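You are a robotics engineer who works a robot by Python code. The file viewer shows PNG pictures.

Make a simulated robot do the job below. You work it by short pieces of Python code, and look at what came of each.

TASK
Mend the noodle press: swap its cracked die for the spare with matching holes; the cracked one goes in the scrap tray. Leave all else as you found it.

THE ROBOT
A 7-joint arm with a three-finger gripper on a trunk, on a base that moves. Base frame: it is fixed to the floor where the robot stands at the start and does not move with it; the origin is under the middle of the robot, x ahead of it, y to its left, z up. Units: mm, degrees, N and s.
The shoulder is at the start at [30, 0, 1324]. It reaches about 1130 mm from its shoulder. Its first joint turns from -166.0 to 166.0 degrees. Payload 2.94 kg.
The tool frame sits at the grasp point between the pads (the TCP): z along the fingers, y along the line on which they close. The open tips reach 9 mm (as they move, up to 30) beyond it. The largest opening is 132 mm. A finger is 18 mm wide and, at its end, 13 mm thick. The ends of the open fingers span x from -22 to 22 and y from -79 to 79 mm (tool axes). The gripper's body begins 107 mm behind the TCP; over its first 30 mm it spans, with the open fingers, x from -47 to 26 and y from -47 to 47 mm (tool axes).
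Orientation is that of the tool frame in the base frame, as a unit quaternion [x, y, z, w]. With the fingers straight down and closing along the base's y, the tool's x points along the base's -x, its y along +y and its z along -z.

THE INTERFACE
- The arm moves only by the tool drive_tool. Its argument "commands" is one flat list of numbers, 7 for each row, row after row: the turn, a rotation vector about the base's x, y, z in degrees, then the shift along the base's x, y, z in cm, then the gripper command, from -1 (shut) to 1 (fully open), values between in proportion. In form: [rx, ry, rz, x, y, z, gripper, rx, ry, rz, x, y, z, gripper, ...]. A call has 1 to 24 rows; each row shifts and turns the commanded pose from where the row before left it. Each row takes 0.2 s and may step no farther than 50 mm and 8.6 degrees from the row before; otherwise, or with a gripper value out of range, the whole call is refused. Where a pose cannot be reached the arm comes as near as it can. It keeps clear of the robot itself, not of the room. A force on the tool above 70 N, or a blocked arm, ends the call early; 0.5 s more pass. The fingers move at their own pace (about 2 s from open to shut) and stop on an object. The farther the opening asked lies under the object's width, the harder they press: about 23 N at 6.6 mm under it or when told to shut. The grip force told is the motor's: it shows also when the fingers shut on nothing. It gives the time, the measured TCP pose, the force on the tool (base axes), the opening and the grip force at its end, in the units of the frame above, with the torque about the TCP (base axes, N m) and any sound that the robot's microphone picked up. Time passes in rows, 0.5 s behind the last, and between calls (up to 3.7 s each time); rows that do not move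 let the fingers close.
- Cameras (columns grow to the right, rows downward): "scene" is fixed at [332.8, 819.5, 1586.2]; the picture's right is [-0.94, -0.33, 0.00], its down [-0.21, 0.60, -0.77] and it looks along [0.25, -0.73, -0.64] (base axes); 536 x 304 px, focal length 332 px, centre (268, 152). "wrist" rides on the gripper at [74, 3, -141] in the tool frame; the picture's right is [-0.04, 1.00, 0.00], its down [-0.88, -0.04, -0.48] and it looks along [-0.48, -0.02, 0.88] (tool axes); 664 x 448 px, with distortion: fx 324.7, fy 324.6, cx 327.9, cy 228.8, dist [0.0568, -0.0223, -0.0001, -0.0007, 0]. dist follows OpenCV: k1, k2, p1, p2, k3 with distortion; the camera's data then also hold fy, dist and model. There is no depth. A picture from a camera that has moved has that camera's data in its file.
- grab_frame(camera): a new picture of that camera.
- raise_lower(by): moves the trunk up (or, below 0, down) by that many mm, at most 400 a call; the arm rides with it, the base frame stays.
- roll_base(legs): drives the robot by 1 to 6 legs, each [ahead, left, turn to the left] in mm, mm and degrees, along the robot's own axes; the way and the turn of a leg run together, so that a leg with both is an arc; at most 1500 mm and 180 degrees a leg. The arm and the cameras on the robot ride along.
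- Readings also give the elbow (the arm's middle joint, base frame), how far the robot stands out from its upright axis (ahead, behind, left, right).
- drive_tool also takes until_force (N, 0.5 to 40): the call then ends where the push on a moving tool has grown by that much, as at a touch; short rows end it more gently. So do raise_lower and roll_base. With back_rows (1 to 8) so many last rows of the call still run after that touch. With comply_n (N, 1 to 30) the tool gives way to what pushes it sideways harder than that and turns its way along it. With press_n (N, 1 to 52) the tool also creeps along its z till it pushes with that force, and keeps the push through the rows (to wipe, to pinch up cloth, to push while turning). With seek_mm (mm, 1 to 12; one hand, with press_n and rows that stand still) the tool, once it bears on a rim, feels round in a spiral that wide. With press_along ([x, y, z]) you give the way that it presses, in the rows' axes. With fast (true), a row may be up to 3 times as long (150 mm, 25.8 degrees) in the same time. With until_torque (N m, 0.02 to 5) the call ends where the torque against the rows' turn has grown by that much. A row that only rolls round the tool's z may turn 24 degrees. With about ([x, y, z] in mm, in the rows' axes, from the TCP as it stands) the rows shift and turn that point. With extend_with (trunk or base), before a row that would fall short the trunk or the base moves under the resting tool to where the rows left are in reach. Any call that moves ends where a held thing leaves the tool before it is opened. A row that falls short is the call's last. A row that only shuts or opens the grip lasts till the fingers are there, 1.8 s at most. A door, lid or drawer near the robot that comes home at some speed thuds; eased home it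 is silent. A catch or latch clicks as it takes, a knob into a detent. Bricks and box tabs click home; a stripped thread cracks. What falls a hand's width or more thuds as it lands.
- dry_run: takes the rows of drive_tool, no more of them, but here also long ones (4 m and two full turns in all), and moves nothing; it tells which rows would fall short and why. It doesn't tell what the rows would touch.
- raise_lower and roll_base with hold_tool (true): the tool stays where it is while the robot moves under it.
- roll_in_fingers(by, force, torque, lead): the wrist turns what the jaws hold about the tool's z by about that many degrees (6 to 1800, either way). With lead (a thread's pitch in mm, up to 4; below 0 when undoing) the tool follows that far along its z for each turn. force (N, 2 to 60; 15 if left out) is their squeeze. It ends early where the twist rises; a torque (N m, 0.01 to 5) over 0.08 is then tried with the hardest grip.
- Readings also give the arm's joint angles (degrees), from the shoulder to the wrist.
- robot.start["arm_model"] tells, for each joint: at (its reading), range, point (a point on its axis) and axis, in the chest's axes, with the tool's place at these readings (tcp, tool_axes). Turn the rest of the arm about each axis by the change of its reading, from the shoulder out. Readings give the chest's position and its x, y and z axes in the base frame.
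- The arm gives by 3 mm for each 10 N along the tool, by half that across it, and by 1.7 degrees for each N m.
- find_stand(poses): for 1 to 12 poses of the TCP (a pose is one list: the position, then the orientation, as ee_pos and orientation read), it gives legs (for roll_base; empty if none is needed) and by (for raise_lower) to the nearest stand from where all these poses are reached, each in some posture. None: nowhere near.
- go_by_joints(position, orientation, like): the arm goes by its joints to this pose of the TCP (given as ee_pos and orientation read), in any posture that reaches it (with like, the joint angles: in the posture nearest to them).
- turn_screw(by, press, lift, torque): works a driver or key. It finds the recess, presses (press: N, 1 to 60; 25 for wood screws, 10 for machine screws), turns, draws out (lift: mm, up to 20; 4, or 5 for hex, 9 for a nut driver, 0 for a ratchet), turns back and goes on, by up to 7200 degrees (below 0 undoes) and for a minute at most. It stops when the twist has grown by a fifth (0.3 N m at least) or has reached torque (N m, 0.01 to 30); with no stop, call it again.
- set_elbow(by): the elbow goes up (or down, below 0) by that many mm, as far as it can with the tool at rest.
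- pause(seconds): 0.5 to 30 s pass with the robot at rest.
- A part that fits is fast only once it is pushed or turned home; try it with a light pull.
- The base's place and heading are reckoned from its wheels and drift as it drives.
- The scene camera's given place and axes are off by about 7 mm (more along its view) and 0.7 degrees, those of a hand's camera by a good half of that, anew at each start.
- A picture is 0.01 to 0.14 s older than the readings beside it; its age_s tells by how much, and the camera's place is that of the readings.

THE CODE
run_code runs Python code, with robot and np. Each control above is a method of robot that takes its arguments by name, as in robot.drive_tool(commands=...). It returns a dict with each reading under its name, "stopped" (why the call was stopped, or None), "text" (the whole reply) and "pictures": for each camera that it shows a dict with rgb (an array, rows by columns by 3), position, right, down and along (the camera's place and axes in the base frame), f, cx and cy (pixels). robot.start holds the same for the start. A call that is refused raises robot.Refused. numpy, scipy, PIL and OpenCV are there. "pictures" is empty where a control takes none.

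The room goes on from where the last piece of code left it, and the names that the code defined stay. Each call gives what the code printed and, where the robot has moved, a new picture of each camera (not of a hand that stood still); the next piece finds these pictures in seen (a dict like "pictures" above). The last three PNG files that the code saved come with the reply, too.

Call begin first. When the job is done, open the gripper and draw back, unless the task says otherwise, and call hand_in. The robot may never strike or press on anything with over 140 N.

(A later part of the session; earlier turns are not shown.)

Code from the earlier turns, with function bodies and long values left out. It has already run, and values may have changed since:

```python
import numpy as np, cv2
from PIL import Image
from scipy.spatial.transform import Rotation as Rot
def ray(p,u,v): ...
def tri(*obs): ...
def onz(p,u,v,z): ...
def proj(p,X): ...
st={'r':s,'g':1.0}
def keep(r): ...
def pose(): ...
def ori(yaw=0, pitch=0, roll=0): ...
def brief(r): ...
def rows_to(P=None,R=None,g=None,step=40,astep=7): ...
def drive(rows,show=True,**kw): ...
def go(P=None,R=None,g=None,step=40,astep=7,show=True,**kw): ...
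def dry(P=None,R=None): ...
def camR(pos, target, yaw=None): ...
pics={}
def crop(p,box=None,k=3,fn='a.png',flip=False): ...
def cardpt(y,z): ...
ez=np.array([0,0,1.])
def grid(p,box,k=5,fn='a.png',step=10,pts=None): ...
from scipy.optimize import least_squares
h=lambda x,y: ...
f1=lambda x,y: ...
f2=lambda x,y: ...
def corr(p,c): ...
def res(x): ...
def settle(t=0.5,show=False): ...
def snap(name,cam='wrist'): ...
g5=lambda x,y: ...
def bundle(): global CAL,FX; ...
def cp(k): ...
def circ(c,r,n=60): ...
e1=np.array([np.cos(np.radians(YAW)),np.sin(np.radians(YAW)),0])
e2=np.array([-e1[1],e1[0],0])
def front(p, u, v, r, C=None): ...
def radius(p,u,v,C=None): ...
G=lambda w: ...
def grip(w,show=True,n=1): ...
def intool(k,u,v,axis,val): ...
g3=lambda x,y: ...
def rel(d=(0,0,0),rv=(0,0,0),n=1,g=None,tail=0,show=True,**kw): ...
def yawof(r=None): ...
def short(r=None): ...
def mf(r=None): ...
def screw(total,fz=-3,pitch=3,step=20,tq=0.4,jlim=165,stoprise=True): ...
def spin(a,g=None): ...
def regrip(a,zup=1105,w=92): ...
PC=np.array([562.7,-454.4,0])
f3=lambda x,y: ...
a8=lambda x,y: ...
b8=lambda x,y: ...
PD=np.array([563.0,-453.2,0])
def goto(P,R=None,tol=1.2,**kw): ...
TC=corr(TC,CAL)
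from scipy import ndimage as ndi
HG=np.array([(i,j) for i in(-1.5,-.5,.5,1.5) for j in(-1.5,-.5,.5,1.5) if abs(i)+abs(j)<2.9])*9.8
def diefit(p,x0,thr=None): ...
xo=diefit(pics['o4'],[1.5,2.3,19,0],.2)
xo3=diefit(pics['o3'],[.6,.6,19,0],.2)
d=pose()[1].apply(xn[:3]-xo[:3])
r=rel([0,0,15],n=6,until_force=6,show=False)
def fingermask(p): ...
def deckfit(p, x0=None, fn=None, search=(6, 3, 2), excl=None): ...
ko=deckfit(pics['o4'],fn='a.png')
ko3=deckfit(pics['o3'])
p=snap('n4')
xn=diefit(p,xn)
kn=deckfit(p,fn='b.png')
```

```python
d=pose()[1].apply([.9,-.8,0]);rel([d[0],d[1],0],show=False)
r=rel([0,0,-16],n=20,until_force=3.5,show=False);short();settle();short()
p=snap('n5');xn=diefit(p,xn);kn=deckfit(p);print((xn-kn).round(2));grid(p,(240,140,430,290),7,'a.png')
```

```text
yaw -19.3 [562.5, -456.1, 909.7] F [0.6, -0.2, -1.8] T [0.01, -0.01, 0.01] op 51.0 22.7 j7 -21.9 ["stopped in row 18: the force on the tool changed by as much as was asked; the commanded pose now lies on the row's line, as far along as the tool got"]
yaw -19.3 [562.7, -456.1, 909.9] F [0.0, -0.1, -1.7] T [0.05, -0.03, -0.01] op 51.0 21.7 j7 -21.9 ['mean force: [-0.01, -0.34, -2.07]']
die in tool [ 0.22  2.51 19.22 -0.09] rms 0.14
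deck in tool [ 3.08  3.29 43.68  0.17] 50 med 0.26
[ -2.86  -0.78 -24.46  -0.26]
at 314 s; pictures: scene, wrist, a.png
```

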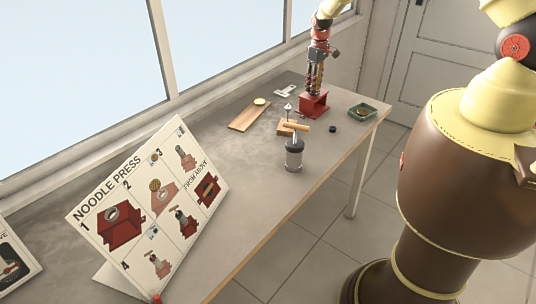

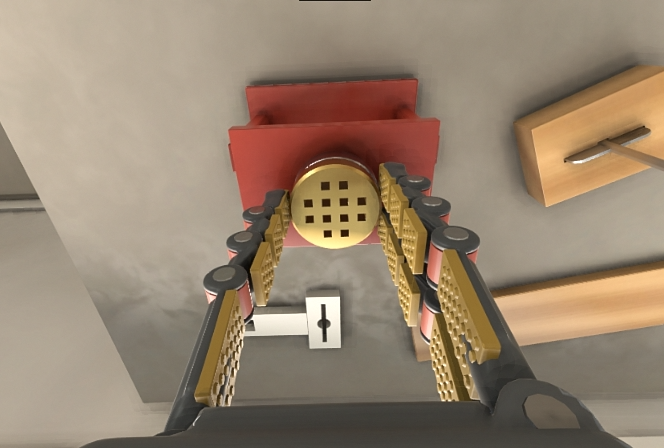

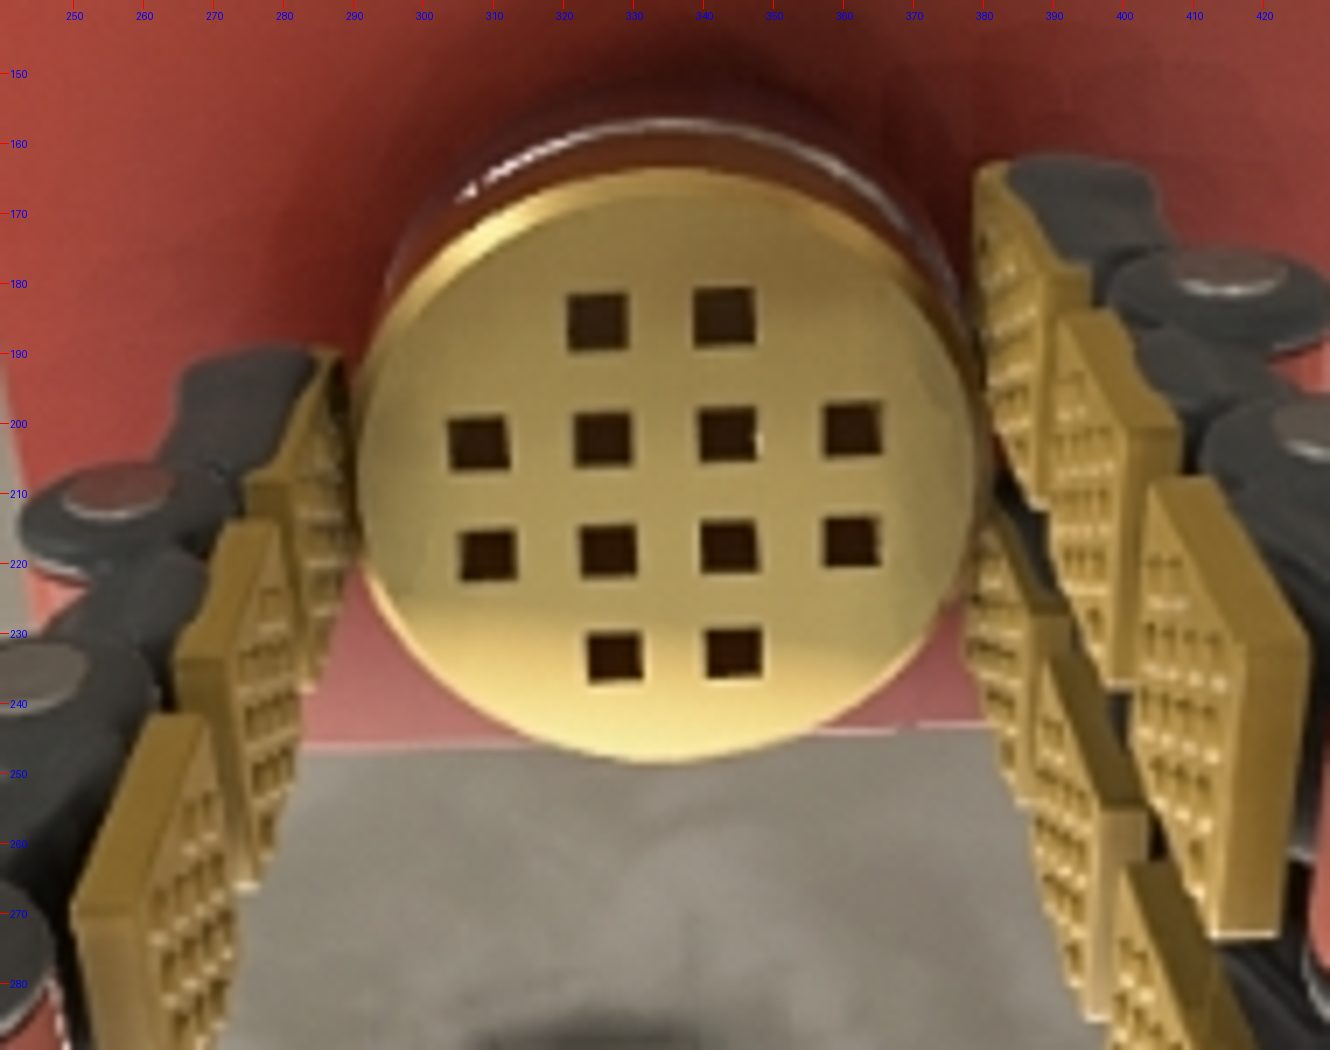

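```python
rel(0.5*e2+[0,0,-1.8],n=3,tail=3,show=False);short()
rel([0,0,1],n=1,tail=2,show=False);short()
grip(58,show=False);grip(70,show=False);short()
p=snap('n6');xs=diefit(p,xn);ks=deckfit(p);print((xs-ks).round(2))
rel([0,0,45],n=4,show=False);grip(92,show=False)
T=PC+ez*885
P,R=camR(T-e1*190+ez*125,T)
go(P+ez*20,R,show=False);go(P,R,show=False);short()
p=snap('n7');grid(p,(250,150,410,290),8,'a.png')
```

```text
yaw -19.3 [563.4, -454.9, 909.3] F [-3.5, 0.7, 2.6] T [0.14, 0.05, -0.01] op 51.0 21.8 j7 -21.9 ['mean force: [-2.18, 0.7, 2.24]']
yaw -19.2 [563.3, -454.7, 909.4] F [0.4, -1.2, 0.5] T [0.04, -0.01, 0.02] op 51.0 22.2 j7 -21.8 ['mean force: [-0.22, -0.87, 0.34]']
yaw -19.3 [563.6, -454.3, 909.5] F [0.6, 0.8, -0.9] T [-0.01, 0.01, 0.01] op 69.4 0.1 j7 -21.8 ['mean force: [0.37, 0.27, 0.1]']
die in tool [ 0.32  2.18 19.14  0.09] rms 0.15
deck in tool [ 3.74  1.92 41.53  0.35] 56 med 0.33
[ -3.42   0.26 -22.4   -0.26]
yaw -19.8 [508.0, -438.4, 917.4] F [0.2, 0.2, 0.3] T [-0.02, 0.01, 0.01] op 91.6 0.1 j7 -84.6 []
at 324 s; pictures: scene, wrist, a.png
```

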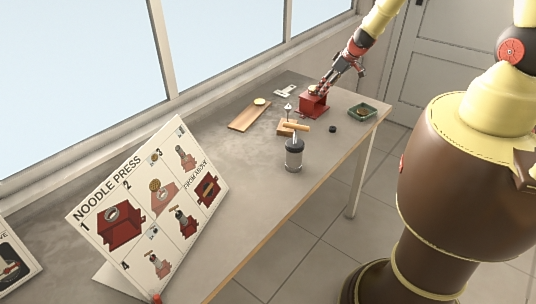

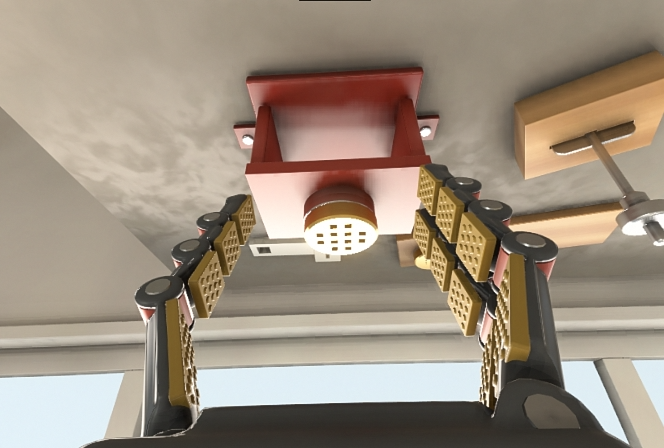

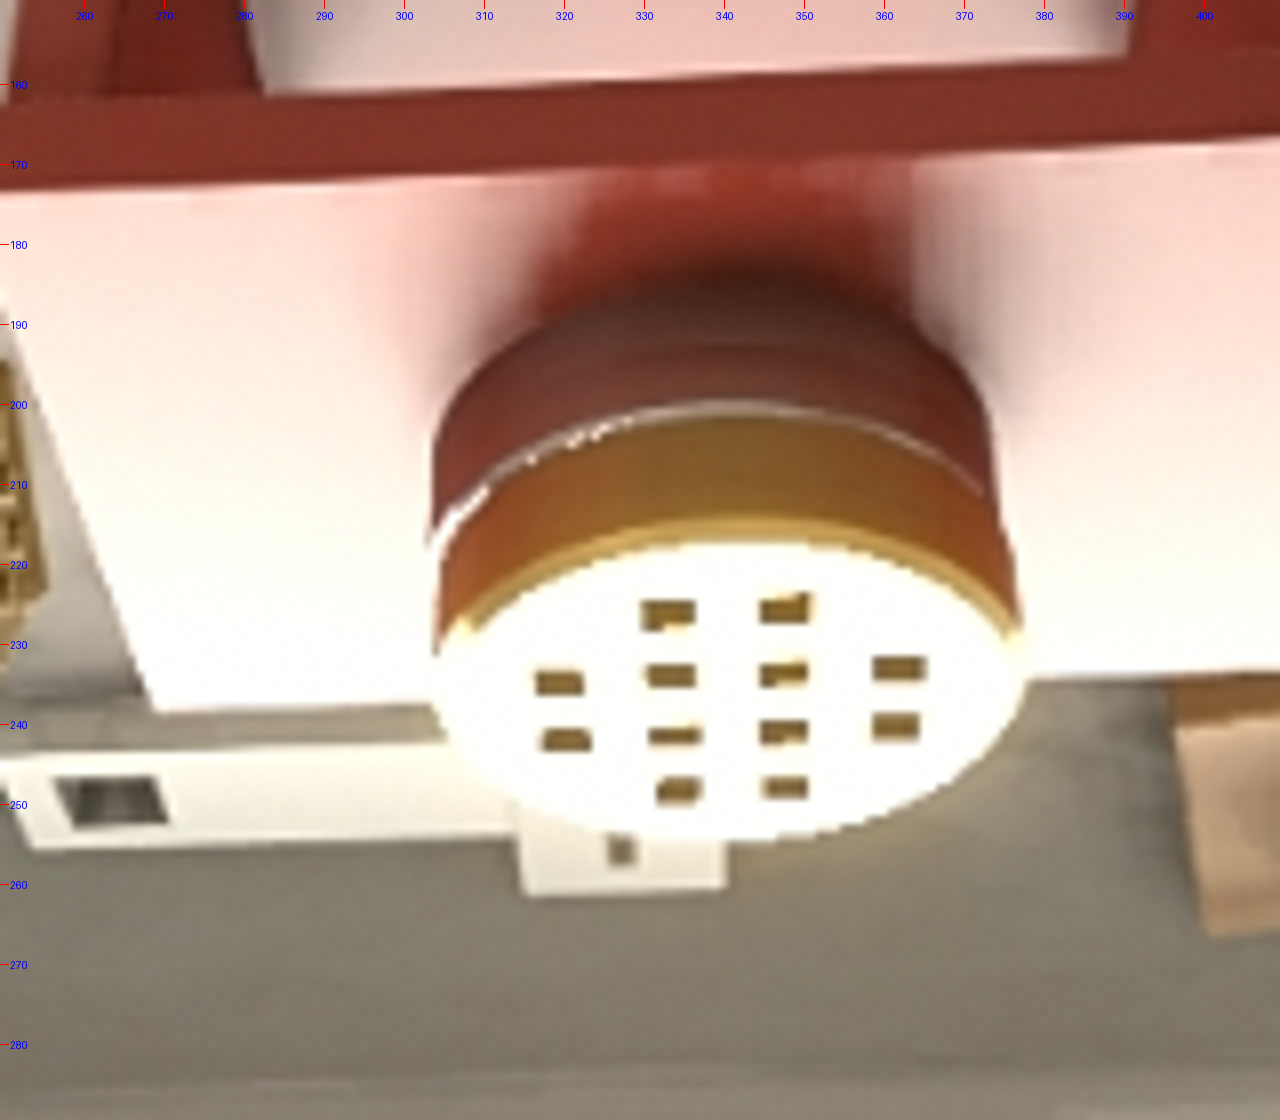

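```python
go(P+ez*40,R,show=False)
grip(66,show=False)
PD=np.array([563.4,-454.5,0])
go(PD+ez*950,ori(-19.5),show=False)
for y in(-19.5,-109.5):
    goto(PD+ez*940,ori(y),step=15)
    r=goto(PD+ez*900,ori(y),step=5,until_force=3)
    if r['stopped']:break
    grip(56,show=False);grip(49,n=5,show=False);short()
    snap('sq%d'%y)
    grip(56,show=False);grip(66,show=False)
    rel([0,0,40],n=5,show=False)
goto(PD+ez*935,ori(-19.5))
p=snap('n8');grid(p,(250,110,410,250),8,'a.png');xs=diefit(p,[1,2,44,0]);ks=deckfit(p);print((xs-ks).round(2))
xs=diefit(pics['o2'],[2,1,44,0],.2);ks=deckfit(pics['o2']);print((xs-ks).round(2))
```

```text
yaw -19.2 [563.9, -455.1, 939.6] F [0.6, 0.5, -0.4] T [0.0, -0.03, 0.0] op 66.3 0.0 j7 -21.5 ['mean force: [-0.05, 0.1, 0.25]']
yaw -19.7 [563.4, -454.2, 900.0] F [0.1, -0.5, -0.8] T [-0.03, 0.01, 0.0] op 66.3 0.1 j7 -21.0 ['mean force: [-0.1, 0.74, 0.07]']
yaw -19.7 [561.1, -455.8, 900.1] F [-0.3, -1.2, 0.0] T [0.08, -0.05, 0.08] op 51.2 6.4 j7 -21.0 ['mean force: [-0.34, -0.94, -0.1]']
yaw -109.5 [562.9, -454.9, 937.9] F [-0.2, 0.0, -0.1] T [0.0, -0.01, 0.0] op 66.3 0.0 j7 69.0 ['mean force: [-0.04, 0.0, 0.12]']
yaw -109.5 [565.5, -454.5, 900.8] F [-0.2, -0.3, 0.4] T [0.02, -0.01, 0.01] op 66.3 0.0 j7 69.1 ['mean force: [0.44, 0.3, -0.24]']
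yaw -109.5 [563.0, -453.9, 900.0] F [-6.3, 0.5, 2.4] T [-0.06, 0.05, -0.02] op 51.2 7.0 j7 68.9 ['mean force: [-4.21, 0.71, 2.17]']
yaw -19.2 [562.6, -453.6, 935.4] F [-0.9, -0.5, 0.3] T [0.01, -0.01, 0.0] op 66.0 0.0 j7 -21.9 ['mean force: [-0.13, -0.02, 0.01]']
die in tool [ 0.21  2.   46.01  0.48] rms 0.13
deck in tool [ 3.12  1.98 69.01  0.11] 63 med 0.24
[-2.91e+00  2.00e-02 -2.30e+01  3.80e-01]
die in tool [ 1.48  0.82 46.81 -0.1 ] rms 0.17
deck in tool [ 4.05  0.92 69.35  0.31] 75 med 0.22
[ -2.57  -0.1  -22.54  -0.41]
at 359 s; pictures: scene, wrist, a.png
```

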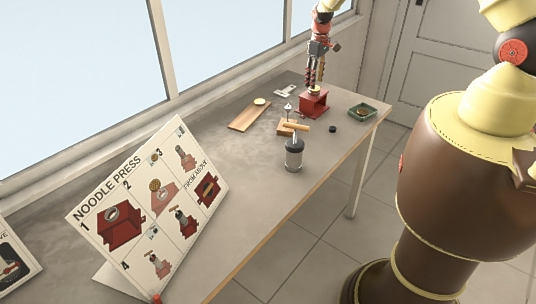

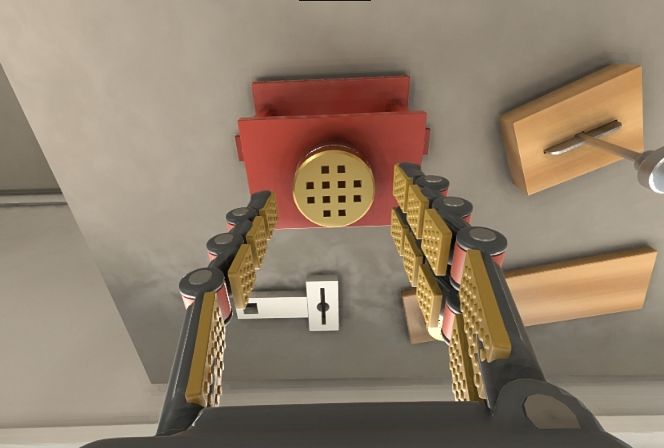

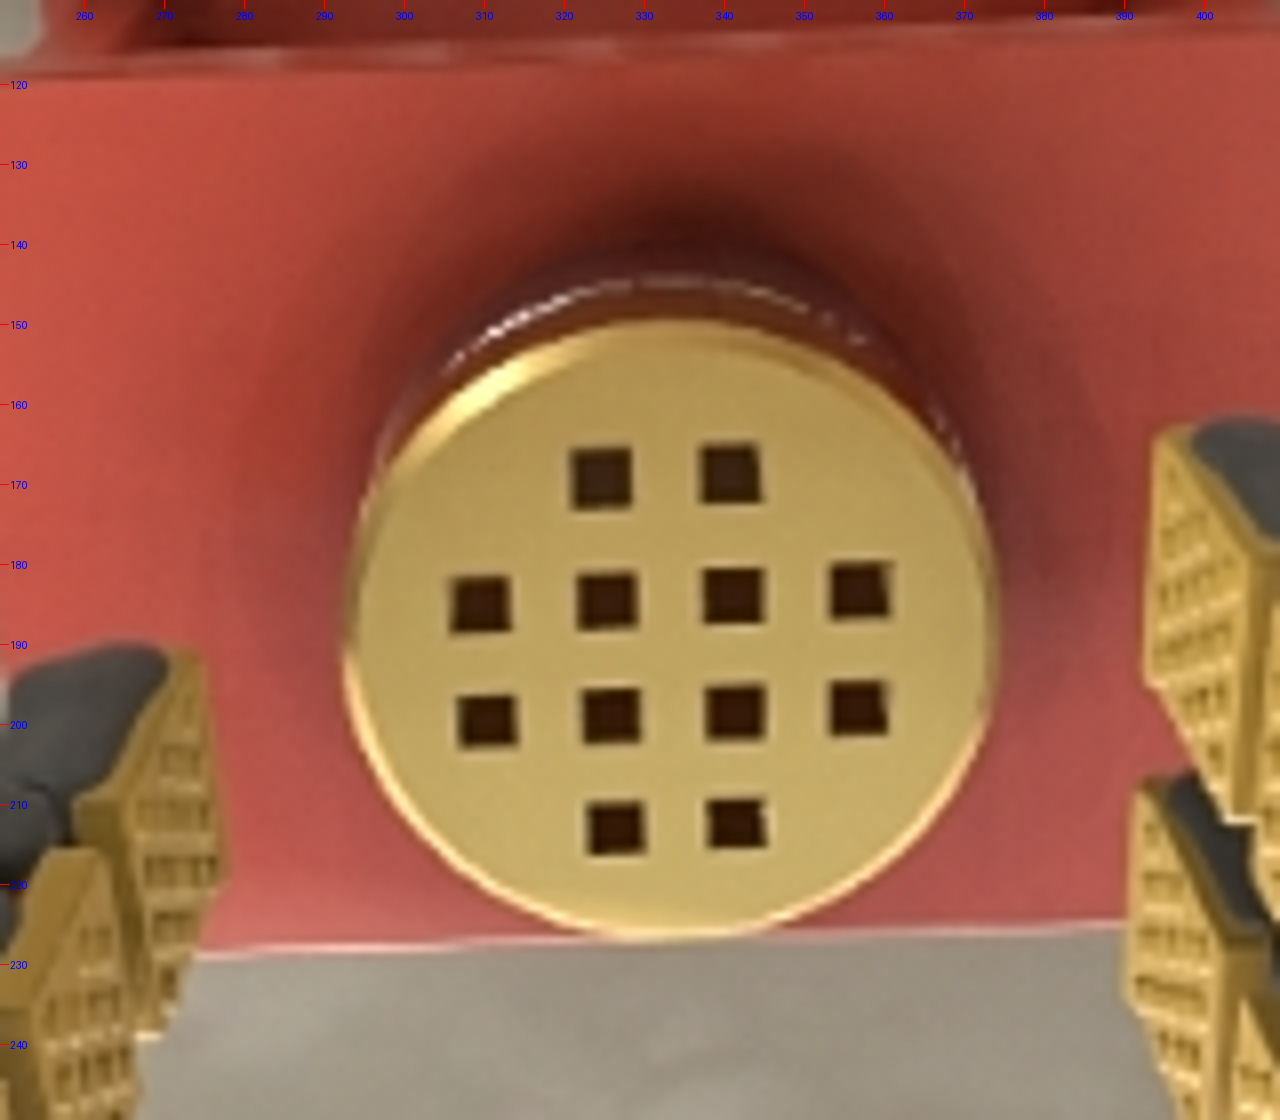

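```python
go(PD+ez*1060,None,show=False);grip(92,show=False)
BP=np.array([538.6,-52.0,0])
go(BP+ez*1060,ori(0),show=False)
goto(BP+ez*1020,ori(0));p=snap('bq0')
goto(BP+ez*950,ori(0),step=10,until_force=3)
goto(BP+ez*898.3,ori(0),step=10,until_force=3)
p=snap('bq1')
a=np.hstack([pics['bp2']['rgb'][100:300,220:450],p['rgb'][100:300,220:450]]);Image.fromarray(a).resize((1610,700),Image.BICUBIC).save('a.png')
```

```text
yaw 0.0 [539.7, -53.4, 1020.5] F [0.2, -0.1, 0.2] T [0.01, 0.0, -0.02] op 91.8 0.0 j7 -5.9 ['mean force: [0.15, 0.17, 0.01]']
yaw 0.0 [538.7, -52.6, 950.1] F [0.2, -0.9, 1.0] T [0.02, -0.03, 0.02] op 91.8 0.0 j7 -5.8 ['mean force: [-0.23, 0.1, -0.09]']
yaw 0.0 [537.2, -51.2, 896.8] F [0.2, -0.3, -0.5] T [0.02, -0.03, 0.01] op 91.8 0.0 j7 -6.2 ['mean force: [0.0, 0.32, 0.1]']
at 378 s; pictures: scene, wrist, a.png
```

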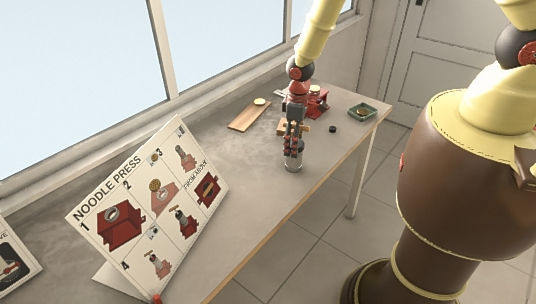

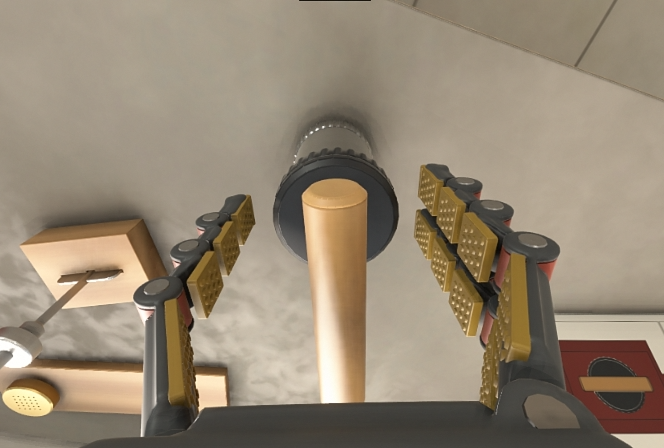

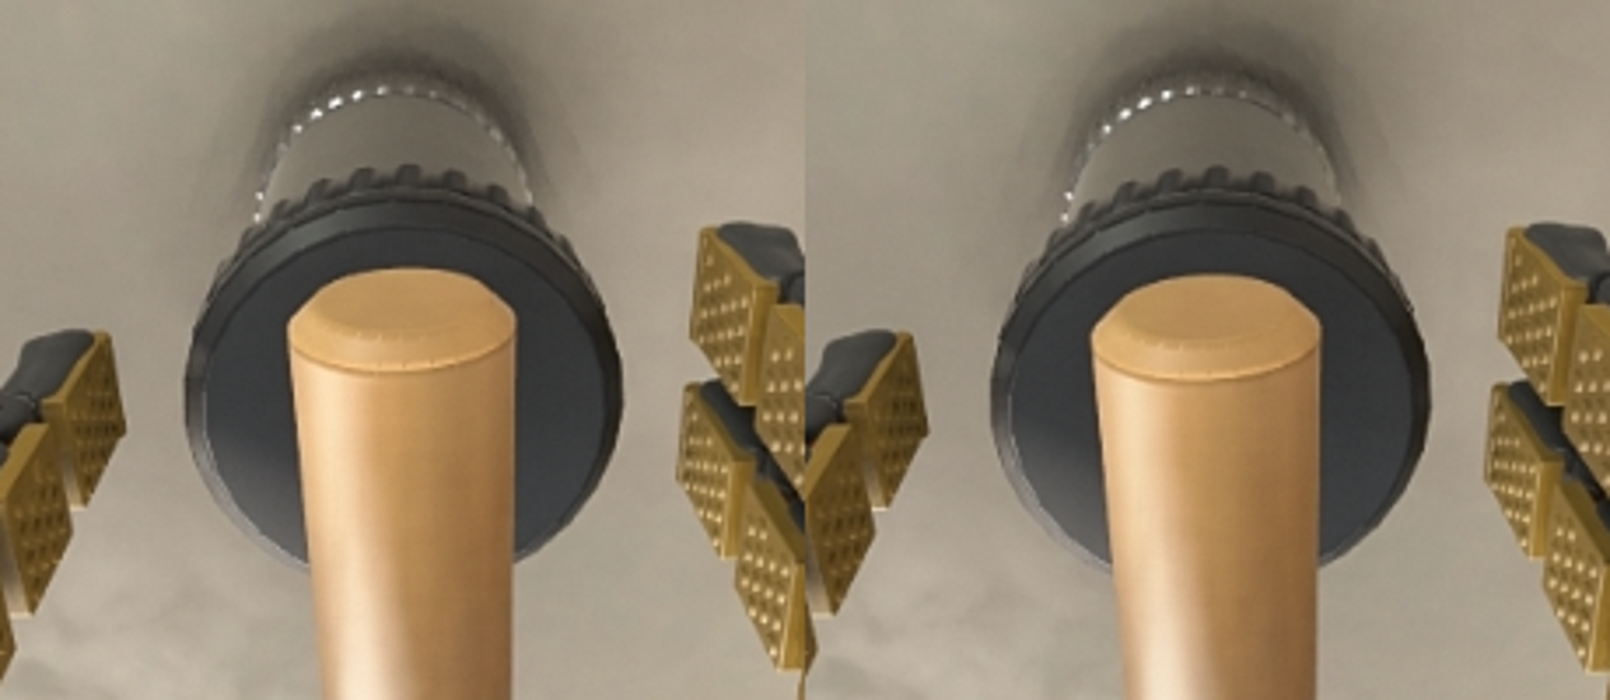

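```python
rel([-1.0,.5,0],show=False);settle();short()
grip(71,show=False);p=snap('bq2')
grip(63,n=3,show=False);short();grip(-1,n=4,show=False);short();snap('bq3')
r=rel([0,0,15],n=8,show=False);settle();short();snap('bq4')
a=np.hstack([pics[k]['rgb'][110:290,255:415] for k in('bq2','bq3','bq4')]);b=np.hstack([pics[k]['rgb'][110:290,255:415] for k in('capB','capE','capG')])
Image.fromarray(np.vstack([a,b])).resize((1680,1260),Image.BICUBIC).save('a.png')
```

```text
yaw 0.0 [536.7, -50.7, 897.7] F [-0.6, -0.9, -0.4] T [0.0, 0.0, -0.01] op 91.8 0.0 j7 -6.2 ['mean force: [0.07, 0.32, 0.13]']
yaw 0.0 [536.2, -50.4, 897.0] F [1.6, 0.3, 0.6] T [0.15, -0.06, -0.02] op 65.4 6.7 j7 -6.5 ['mean force: [0.72, 0.14, 0.66]']
yaw -0.1 [536.6, -51.7, 897.9] F [0.7, -0.1, 1.1] T [0.01, 0.03, -0.02] op 65.4 21.8 j7 -6.5 ['mean force: [1.47, 0.24, 0.57]']
yaw -0.1 [537.6, -52.0, 911.9] F [-0.7, 0.2, -4.3] T [0.02, 0.01, 0.03] op 65.4 21.5 j7 -6.5 ['mean force: [0.22, -0.05, -4.17]']
at 386 s; pictures: scene, wrist, a.png
```

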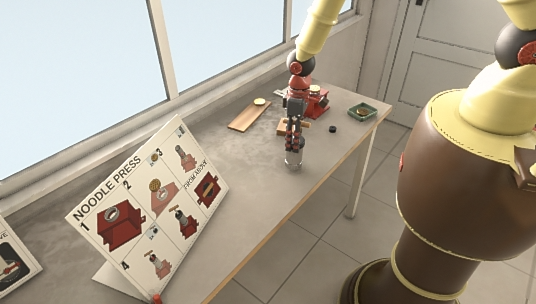

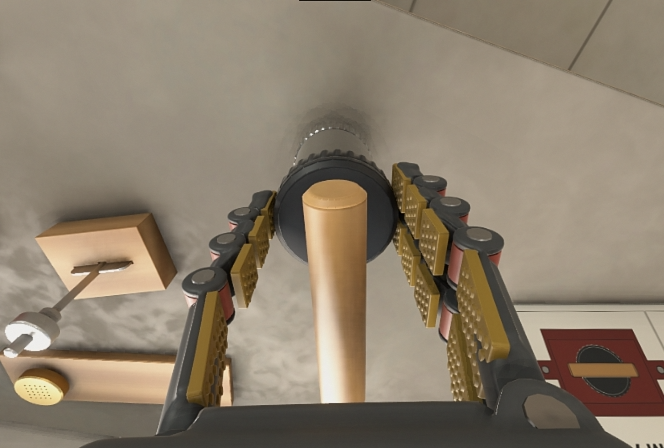

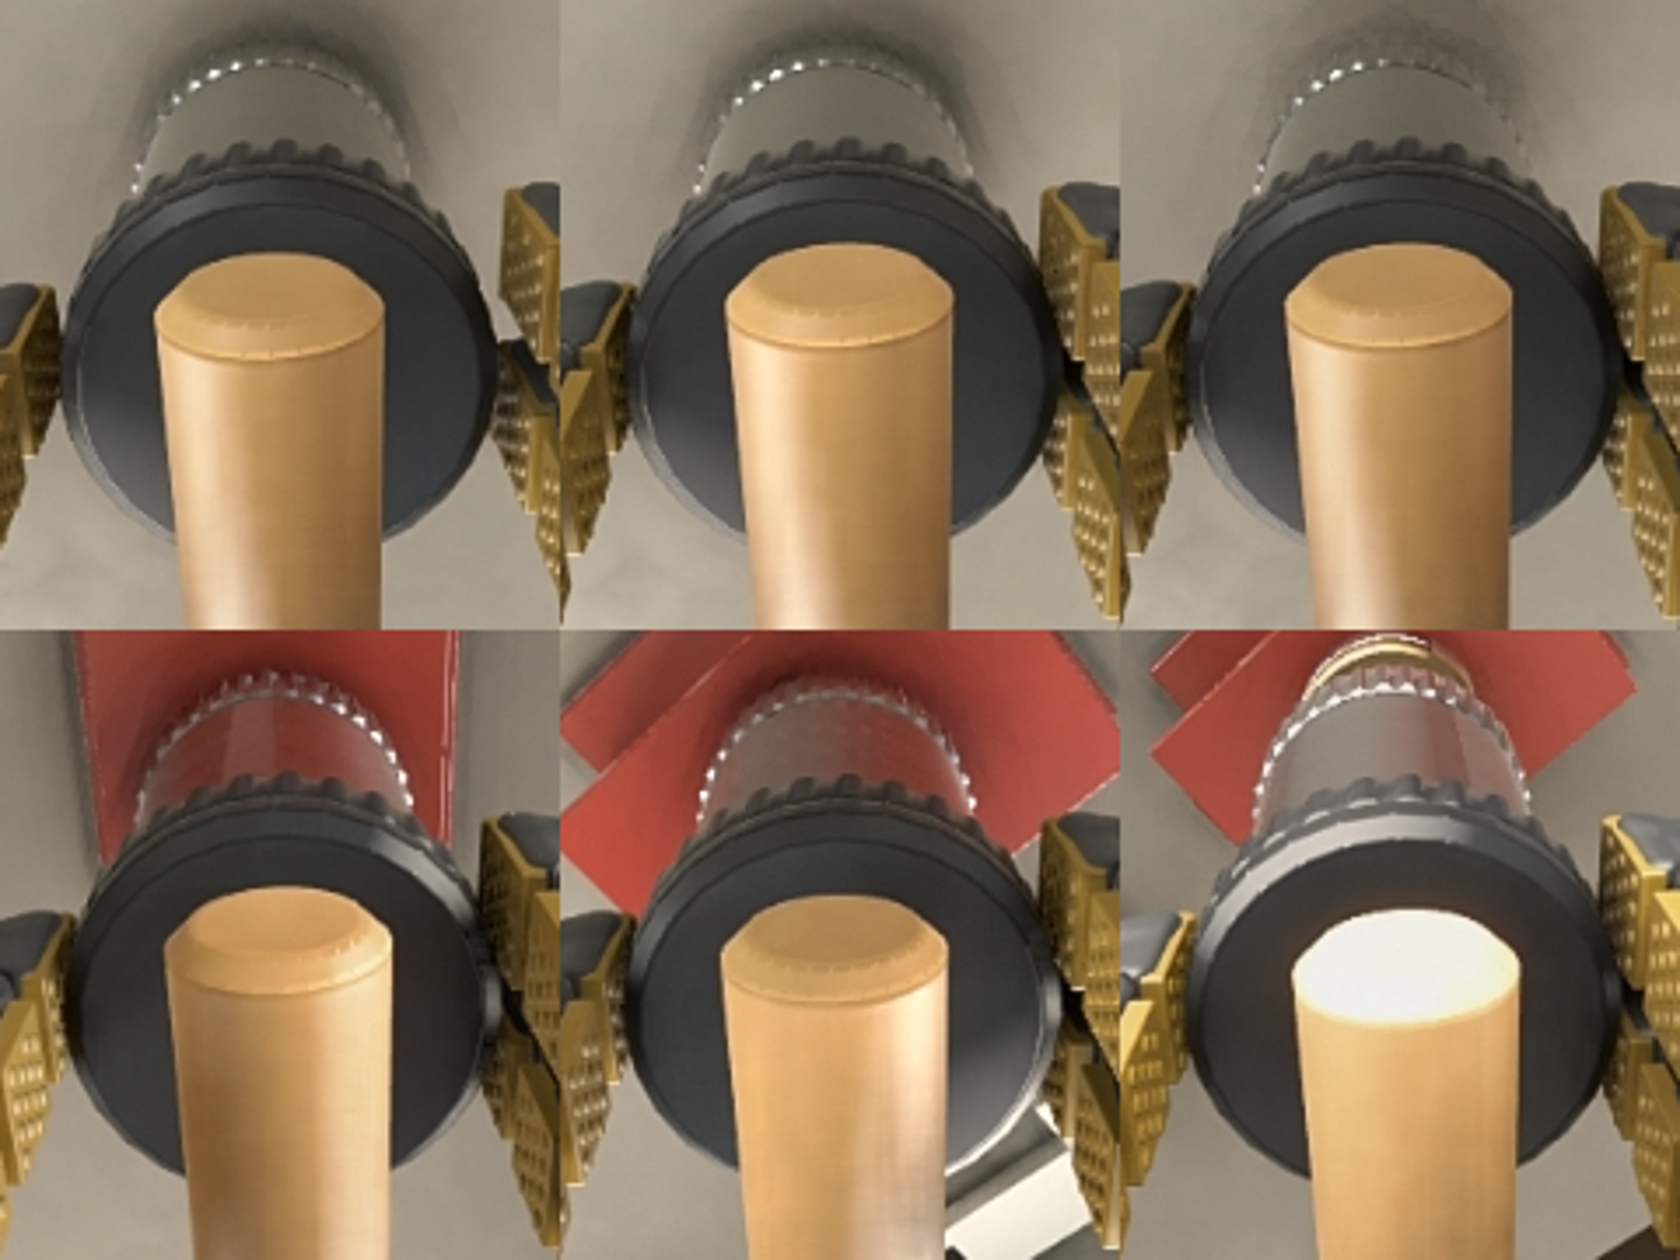

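```python
go(BP+ez*1085,ori(0),step=20,show=False)
go([563.5,-455,1085],ori(20),step=25,astep=5,show=False)
spin(101.7)
goto(np.array([563.5,-455,1040]),ori(121.7),step=10)
goto(np.array([563.5,-455,1014]),ori(121.7),step=5,until_force=3)
p=snap('r0')
ex=lambda uv:uv[1]>150 and 270<uv[0]<400
for k in('capB','capC','capD','capG'):deckfit(pics[k],excl=ex)
kr=deckfit(p,fn='a.png',excl=ex)
grid(p,(255,70,415,250),6,'b.png')
```

```text
yaw -238.0 [563.9, -454.2, 1039.5] F [1.3, 0.1, -4.1] T [0.02, -0.02, 0.01] op 65.4 21.9 j7 -162.3 ['mean force: [0.12, -0.13, -3.86]']
yaw -238.3 [563.0, -454.6, 1015.0] F [-0.8, -0.6, -4.1] T [0.0, 0.02, 0.0] op 65.4 21.5 j7 -162.4 ['mean force: [0.56, -0.24, -4.63]']
deck in tool [ 1.1100e+00  4.7000e-01  1.1337e+02 -3.0000e-02] 27 med 0.19
deck in tool [  0.49   2.12 120.79   0.28] 24 med 0.25
deck in tool [  0.82   2.15 117.29   0.18] 55 med 0.23
deck in tool [2.1600e+00 1.3900e+00 1.8875e+02 3.0000e-02] 56 med 0.13
deck in tool [  1.79   1.72 147.92   0.25] 59 med 0.15
at 402 s; pictures: scene, wrist, a.png, b.png
```

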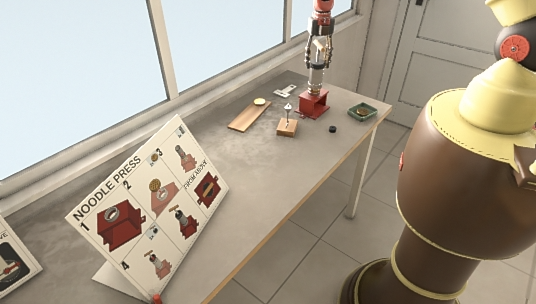

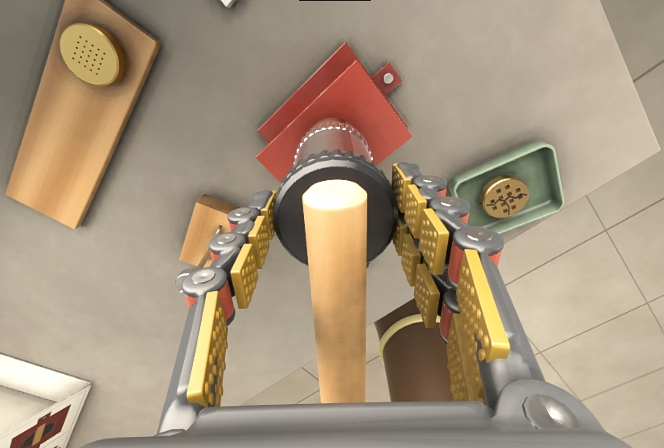

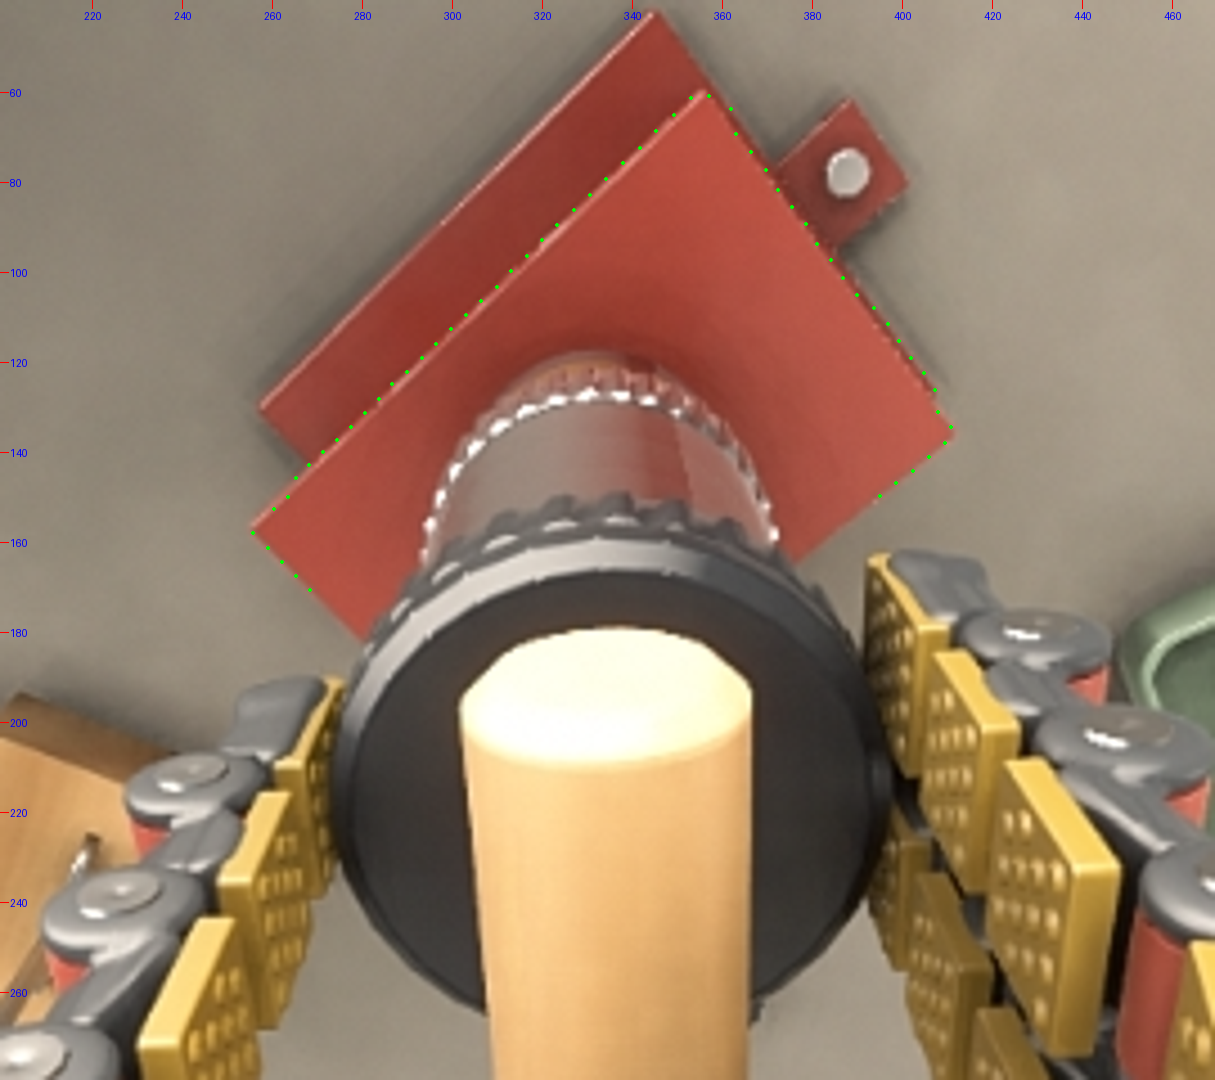

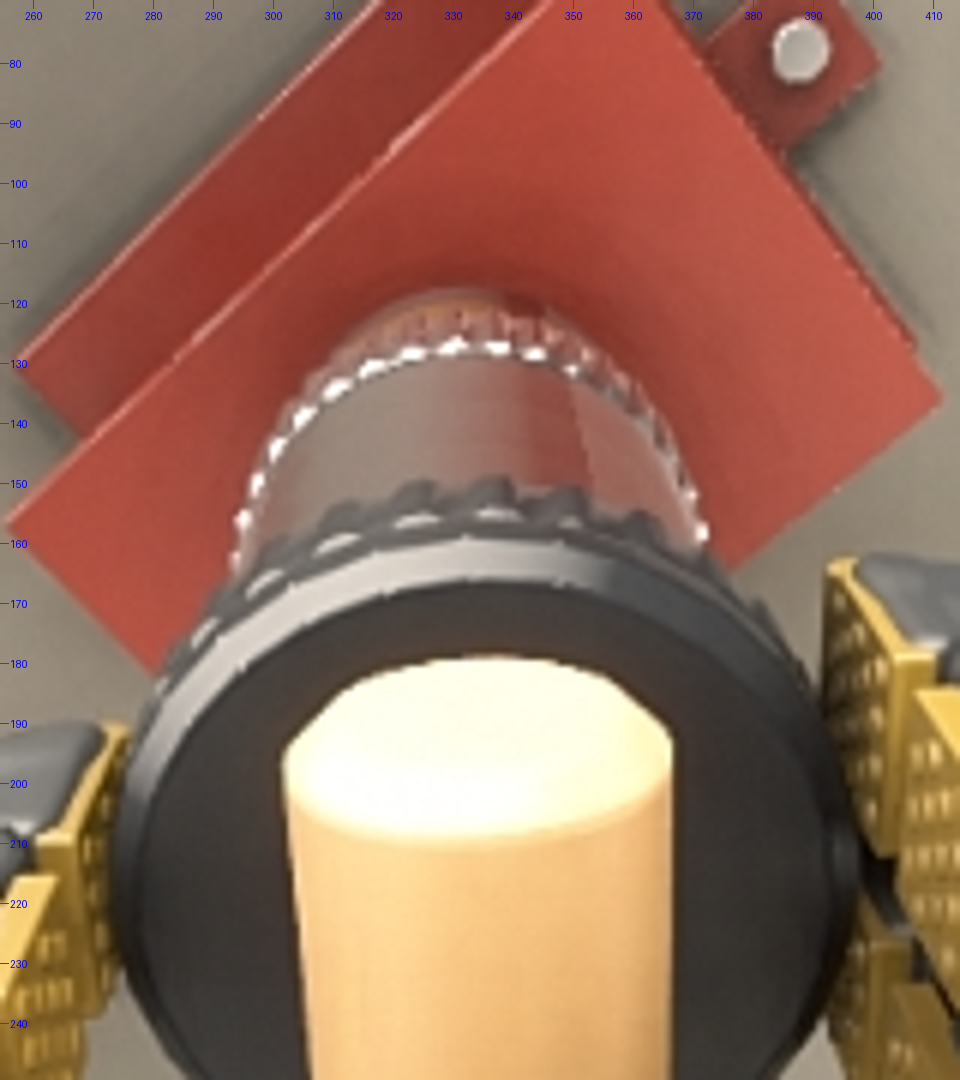

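```python
d=pose()[1].apply([.8,-.3,0]);rel([d[0],d[1],0],show=False)
r=rel([0,0,-14],n=20,until_force=3,show=False);short()
if not r['stopped']:
    r=rel([0,0,-16],n=20,until_force=3,show=False);short()
p=snap('r1');short();kr=deckfit(p,excl=ex)
```

```text
yaw -238.3 [562.6, -455.1, 1000.9] F [0.4, -0.3, -3.8] T [0.0, -0.02, -0.01] op 65.4 21.7 j7 -162.5 []
yaw -238.3 [563.7, -454.6, 989.3] F [0.8, -1.9, -3.7] T [-0.01, 0.07, 0.03] op 65.4 21.9 j7 -162.3 ["stopped in row 16: the force on the tool changed by as much as was asked; the commanded pose now lies on the row's line, as far along as the tool got"]
yaw -238.3 [563.7, -454.6, 989.3] F [0.9, -2.3, -3.2] T [-0.03, 0.04, -0.02] op 65.4 21.5 j7 -162.3 ['mean force: [1.77, -1.81, -3.07]']
deck in tool [  0.89   2.19 122.12   0.21] 59 med 0.05
at 411 s; pictures: scene, wrist
```

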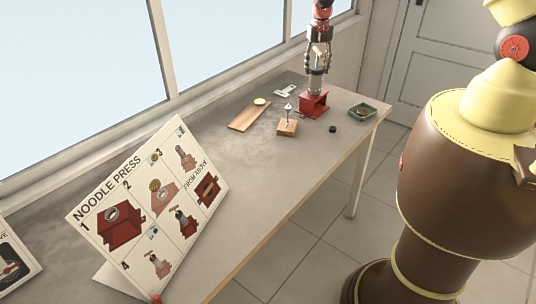

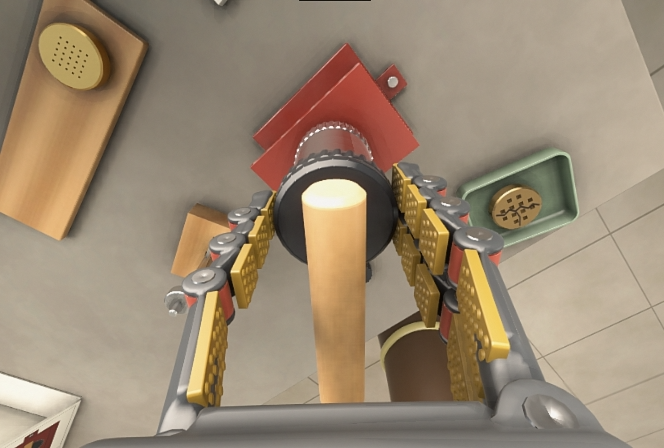

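```python
rel([.2,-.2,-1.2],tail=3,show=False);short()
r=screw(-160,fz=2,pitch=3,tq=0.25)
back=160
p=snap('r2');kr=deckfit(p,excl=ex)
```

```text
yaw -238.3 [563.7, -454.6, 989.3] F [0.8, -2.0, -1.0] T [0.0, 0.08, 0.01] op 65.4 21.5 j7 -162.3 ['mean force: [1.29, -1.66, -1.89]']
yaw -258.6 [563.5, -454.8, 989.1] F [1.8, -2.6, -0.3] T [-0.01, -0.02, 0.02] op 65.4 22.3 j7 -141.9 ['mean force: [1.45, -1.84, -0.5]']
yaw 81.6 [563.3, -455.0, 988.9] F [-0.7, 1.3, 0.1] T [-0.06, -0.03, 0.0] op 65.4 21.9 j7 -122.1 ['mean force: [0.32, 0.54, 0.32]']
yaw 61.7 [564.2, -455.7, 989.1] F [-3.9, 1.6, 1.7] T [-0.05, -0.02, 0.06] op 65.4 21.8 j7 -102.2 ['mean force: [-3.62, 2.0, 2.23]']
yaw 41.7 [564.0, -455.6, 988.9] F [-3.4, 1.1, 2.3] T [-0.03, -0.06, 0.04] op 65.4 21.6 j7 -82.2 ['mean force: [-3.71, 1.74, 2.79]']
yaw 21.8 [563.7, -455.4, 988.7] F [-2.1, -0.5, 2.1] T [-0.05, -0.01, 0.05] op 65.4 21.8 j7 -62.2 ['mean force: [-3.36, 0.38, 1.9]']
yaw 1.6 [562.4, -454.7, 989.5] F [-3.7, 0.7, 3.0] T [-0.02, -0.06, 0.02] op 65.4 21.4 j7 -42.0 ['mean force: [-3.44, 1.23, 2.83]']
yaw -18.2 [562.3, -454.4, 989.3] F [-0.6, 3.6, 2.8] T [-0.02, -0.01, 0.04] op 65.4 21.8 j7 -22.4 ['mean force: [-0.57, 2.85, 2.57]']
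yaw -38.3 [562.3, -454.2, 989.1] F [0.0, 2.8, 3.2] T [-0.06, -0.03, 0.04] op 65.4 21.2 j7 -2.3 ['mean force: [-0.58, 3.0, 2.93]']
deck in tool [  1.1    1.91 121.64   0.47] 56 med 0.2
at 421 s; pictures: scene, wrist
```

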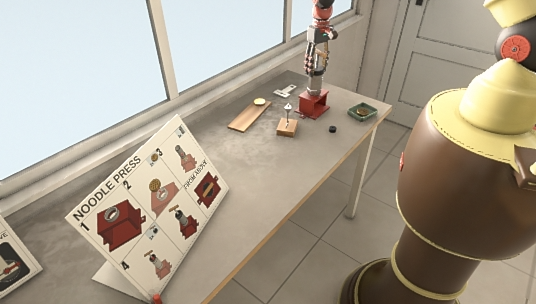

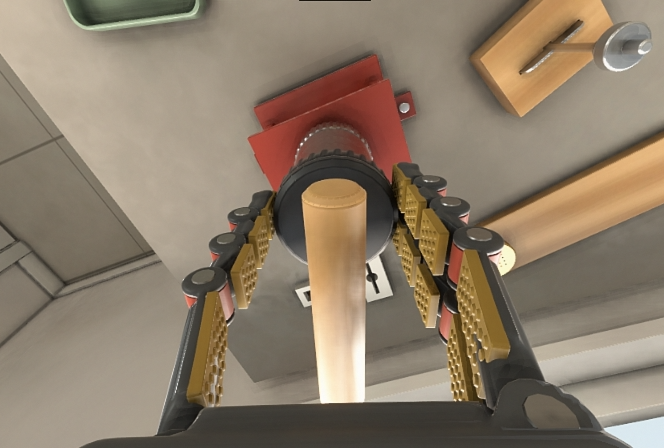

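```python
r=screw(-160,fz=1,pitch=3,tq=0.25);back+=160
r=rel([0,0,5],n=10,until_force=8,show=False);short();settle();short()
p=snap('r3');kr=deckfit(p,excl=ex)
```

```text
yaw -58.4 [561.7, -454.7, 988.5] F [0.2, 2.4, 2.3] T [-0.04, -0.04, 0.05] op 65.4 21.5 j7 17.5 ['mean force: [-0.49, 2.97, 2.56]']
yaw -78.6 [561.9, -454.5, 988.3] F [-1.0, 3.1, 2.4] T [-0.06, 0.01, 0.02] op 65.4 21.9 j7 37.7 ['mean force: [-0.6, 2.63, 2.78]']
yaw -98.6 [562.1, -454.4, 988.2] F [0.2, 2.7, 0.5] T [-0.03, -0.02, 0.0] op 65.4 21.8 j7 57.6 ['mean force: [-0.18, 2.96, 0.55]']
yaw -118.7 [563.0, -453.8, 988.0] F [4.4, -0.2, -1.9] T [-0.04, 0.02, 0.06] op 65.4 21.7 j7 77.6 ['mean force: [4.36, -0.07, -0.2]']
yaw -138.5 [563.2, -453.8, 987.8] F [4.9, 0.5, -0.5] T [0.0, -0.02, 0.01] op 65.4 21.9 j7 97.5 ['mean force: [3.94, -0.92, -0.04]']
yaw -158.7 [563.5, -454.0, 987.7] F [3.4, -0.3, -0.7] T [0.01, 0.0, 0.04] op 65.4 21.4 j7 117.7 ['mean force: [3.19, -1.26, -0.29]']
yaw -178.7 [563.1, -455.4, 986.9] F [2.3, -1.2, 1.0] T [-0.03, -0.05, 0.0] op 65.4 21.6 j7 137.8 ['mean force: [2.93, -1.37, -0.38]']
yaw -198.8 [563.2, -455.6, 986.7] F [1.8, -2.5, 2.0] T [0.03, 0.0, 0.08] op 65.4 22.8 j7 157.9 ['mean force: [2.93, -4.0, 1.69]']
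yaw -198.8 [563.2, -455.6, 986.7] F [3.9, -4.7, -4.6] T [-0.04, -0.05, 0.01] op 65.4 21.5 j7 157.9 ["stopped in row 10: the force on the tool changed by as much as was asked; the commanded pose now lies on the row's line, as far along as the tool got"]
yaw -198.8 [563.2, -455.6, 986.7] F [4.9, -5.5, -4.3] T [-0.05, -0.02, -0.01] op 65.4 21.7 j7 157.9 ['mean force: [4.45, -4.14, -3.94]']
deck in tool [ 2.893e+01  4.754e+01 -8.234e+01 -7.000e-02] 18 med 0.19
at 434 s; pictures: scene, wrist
```

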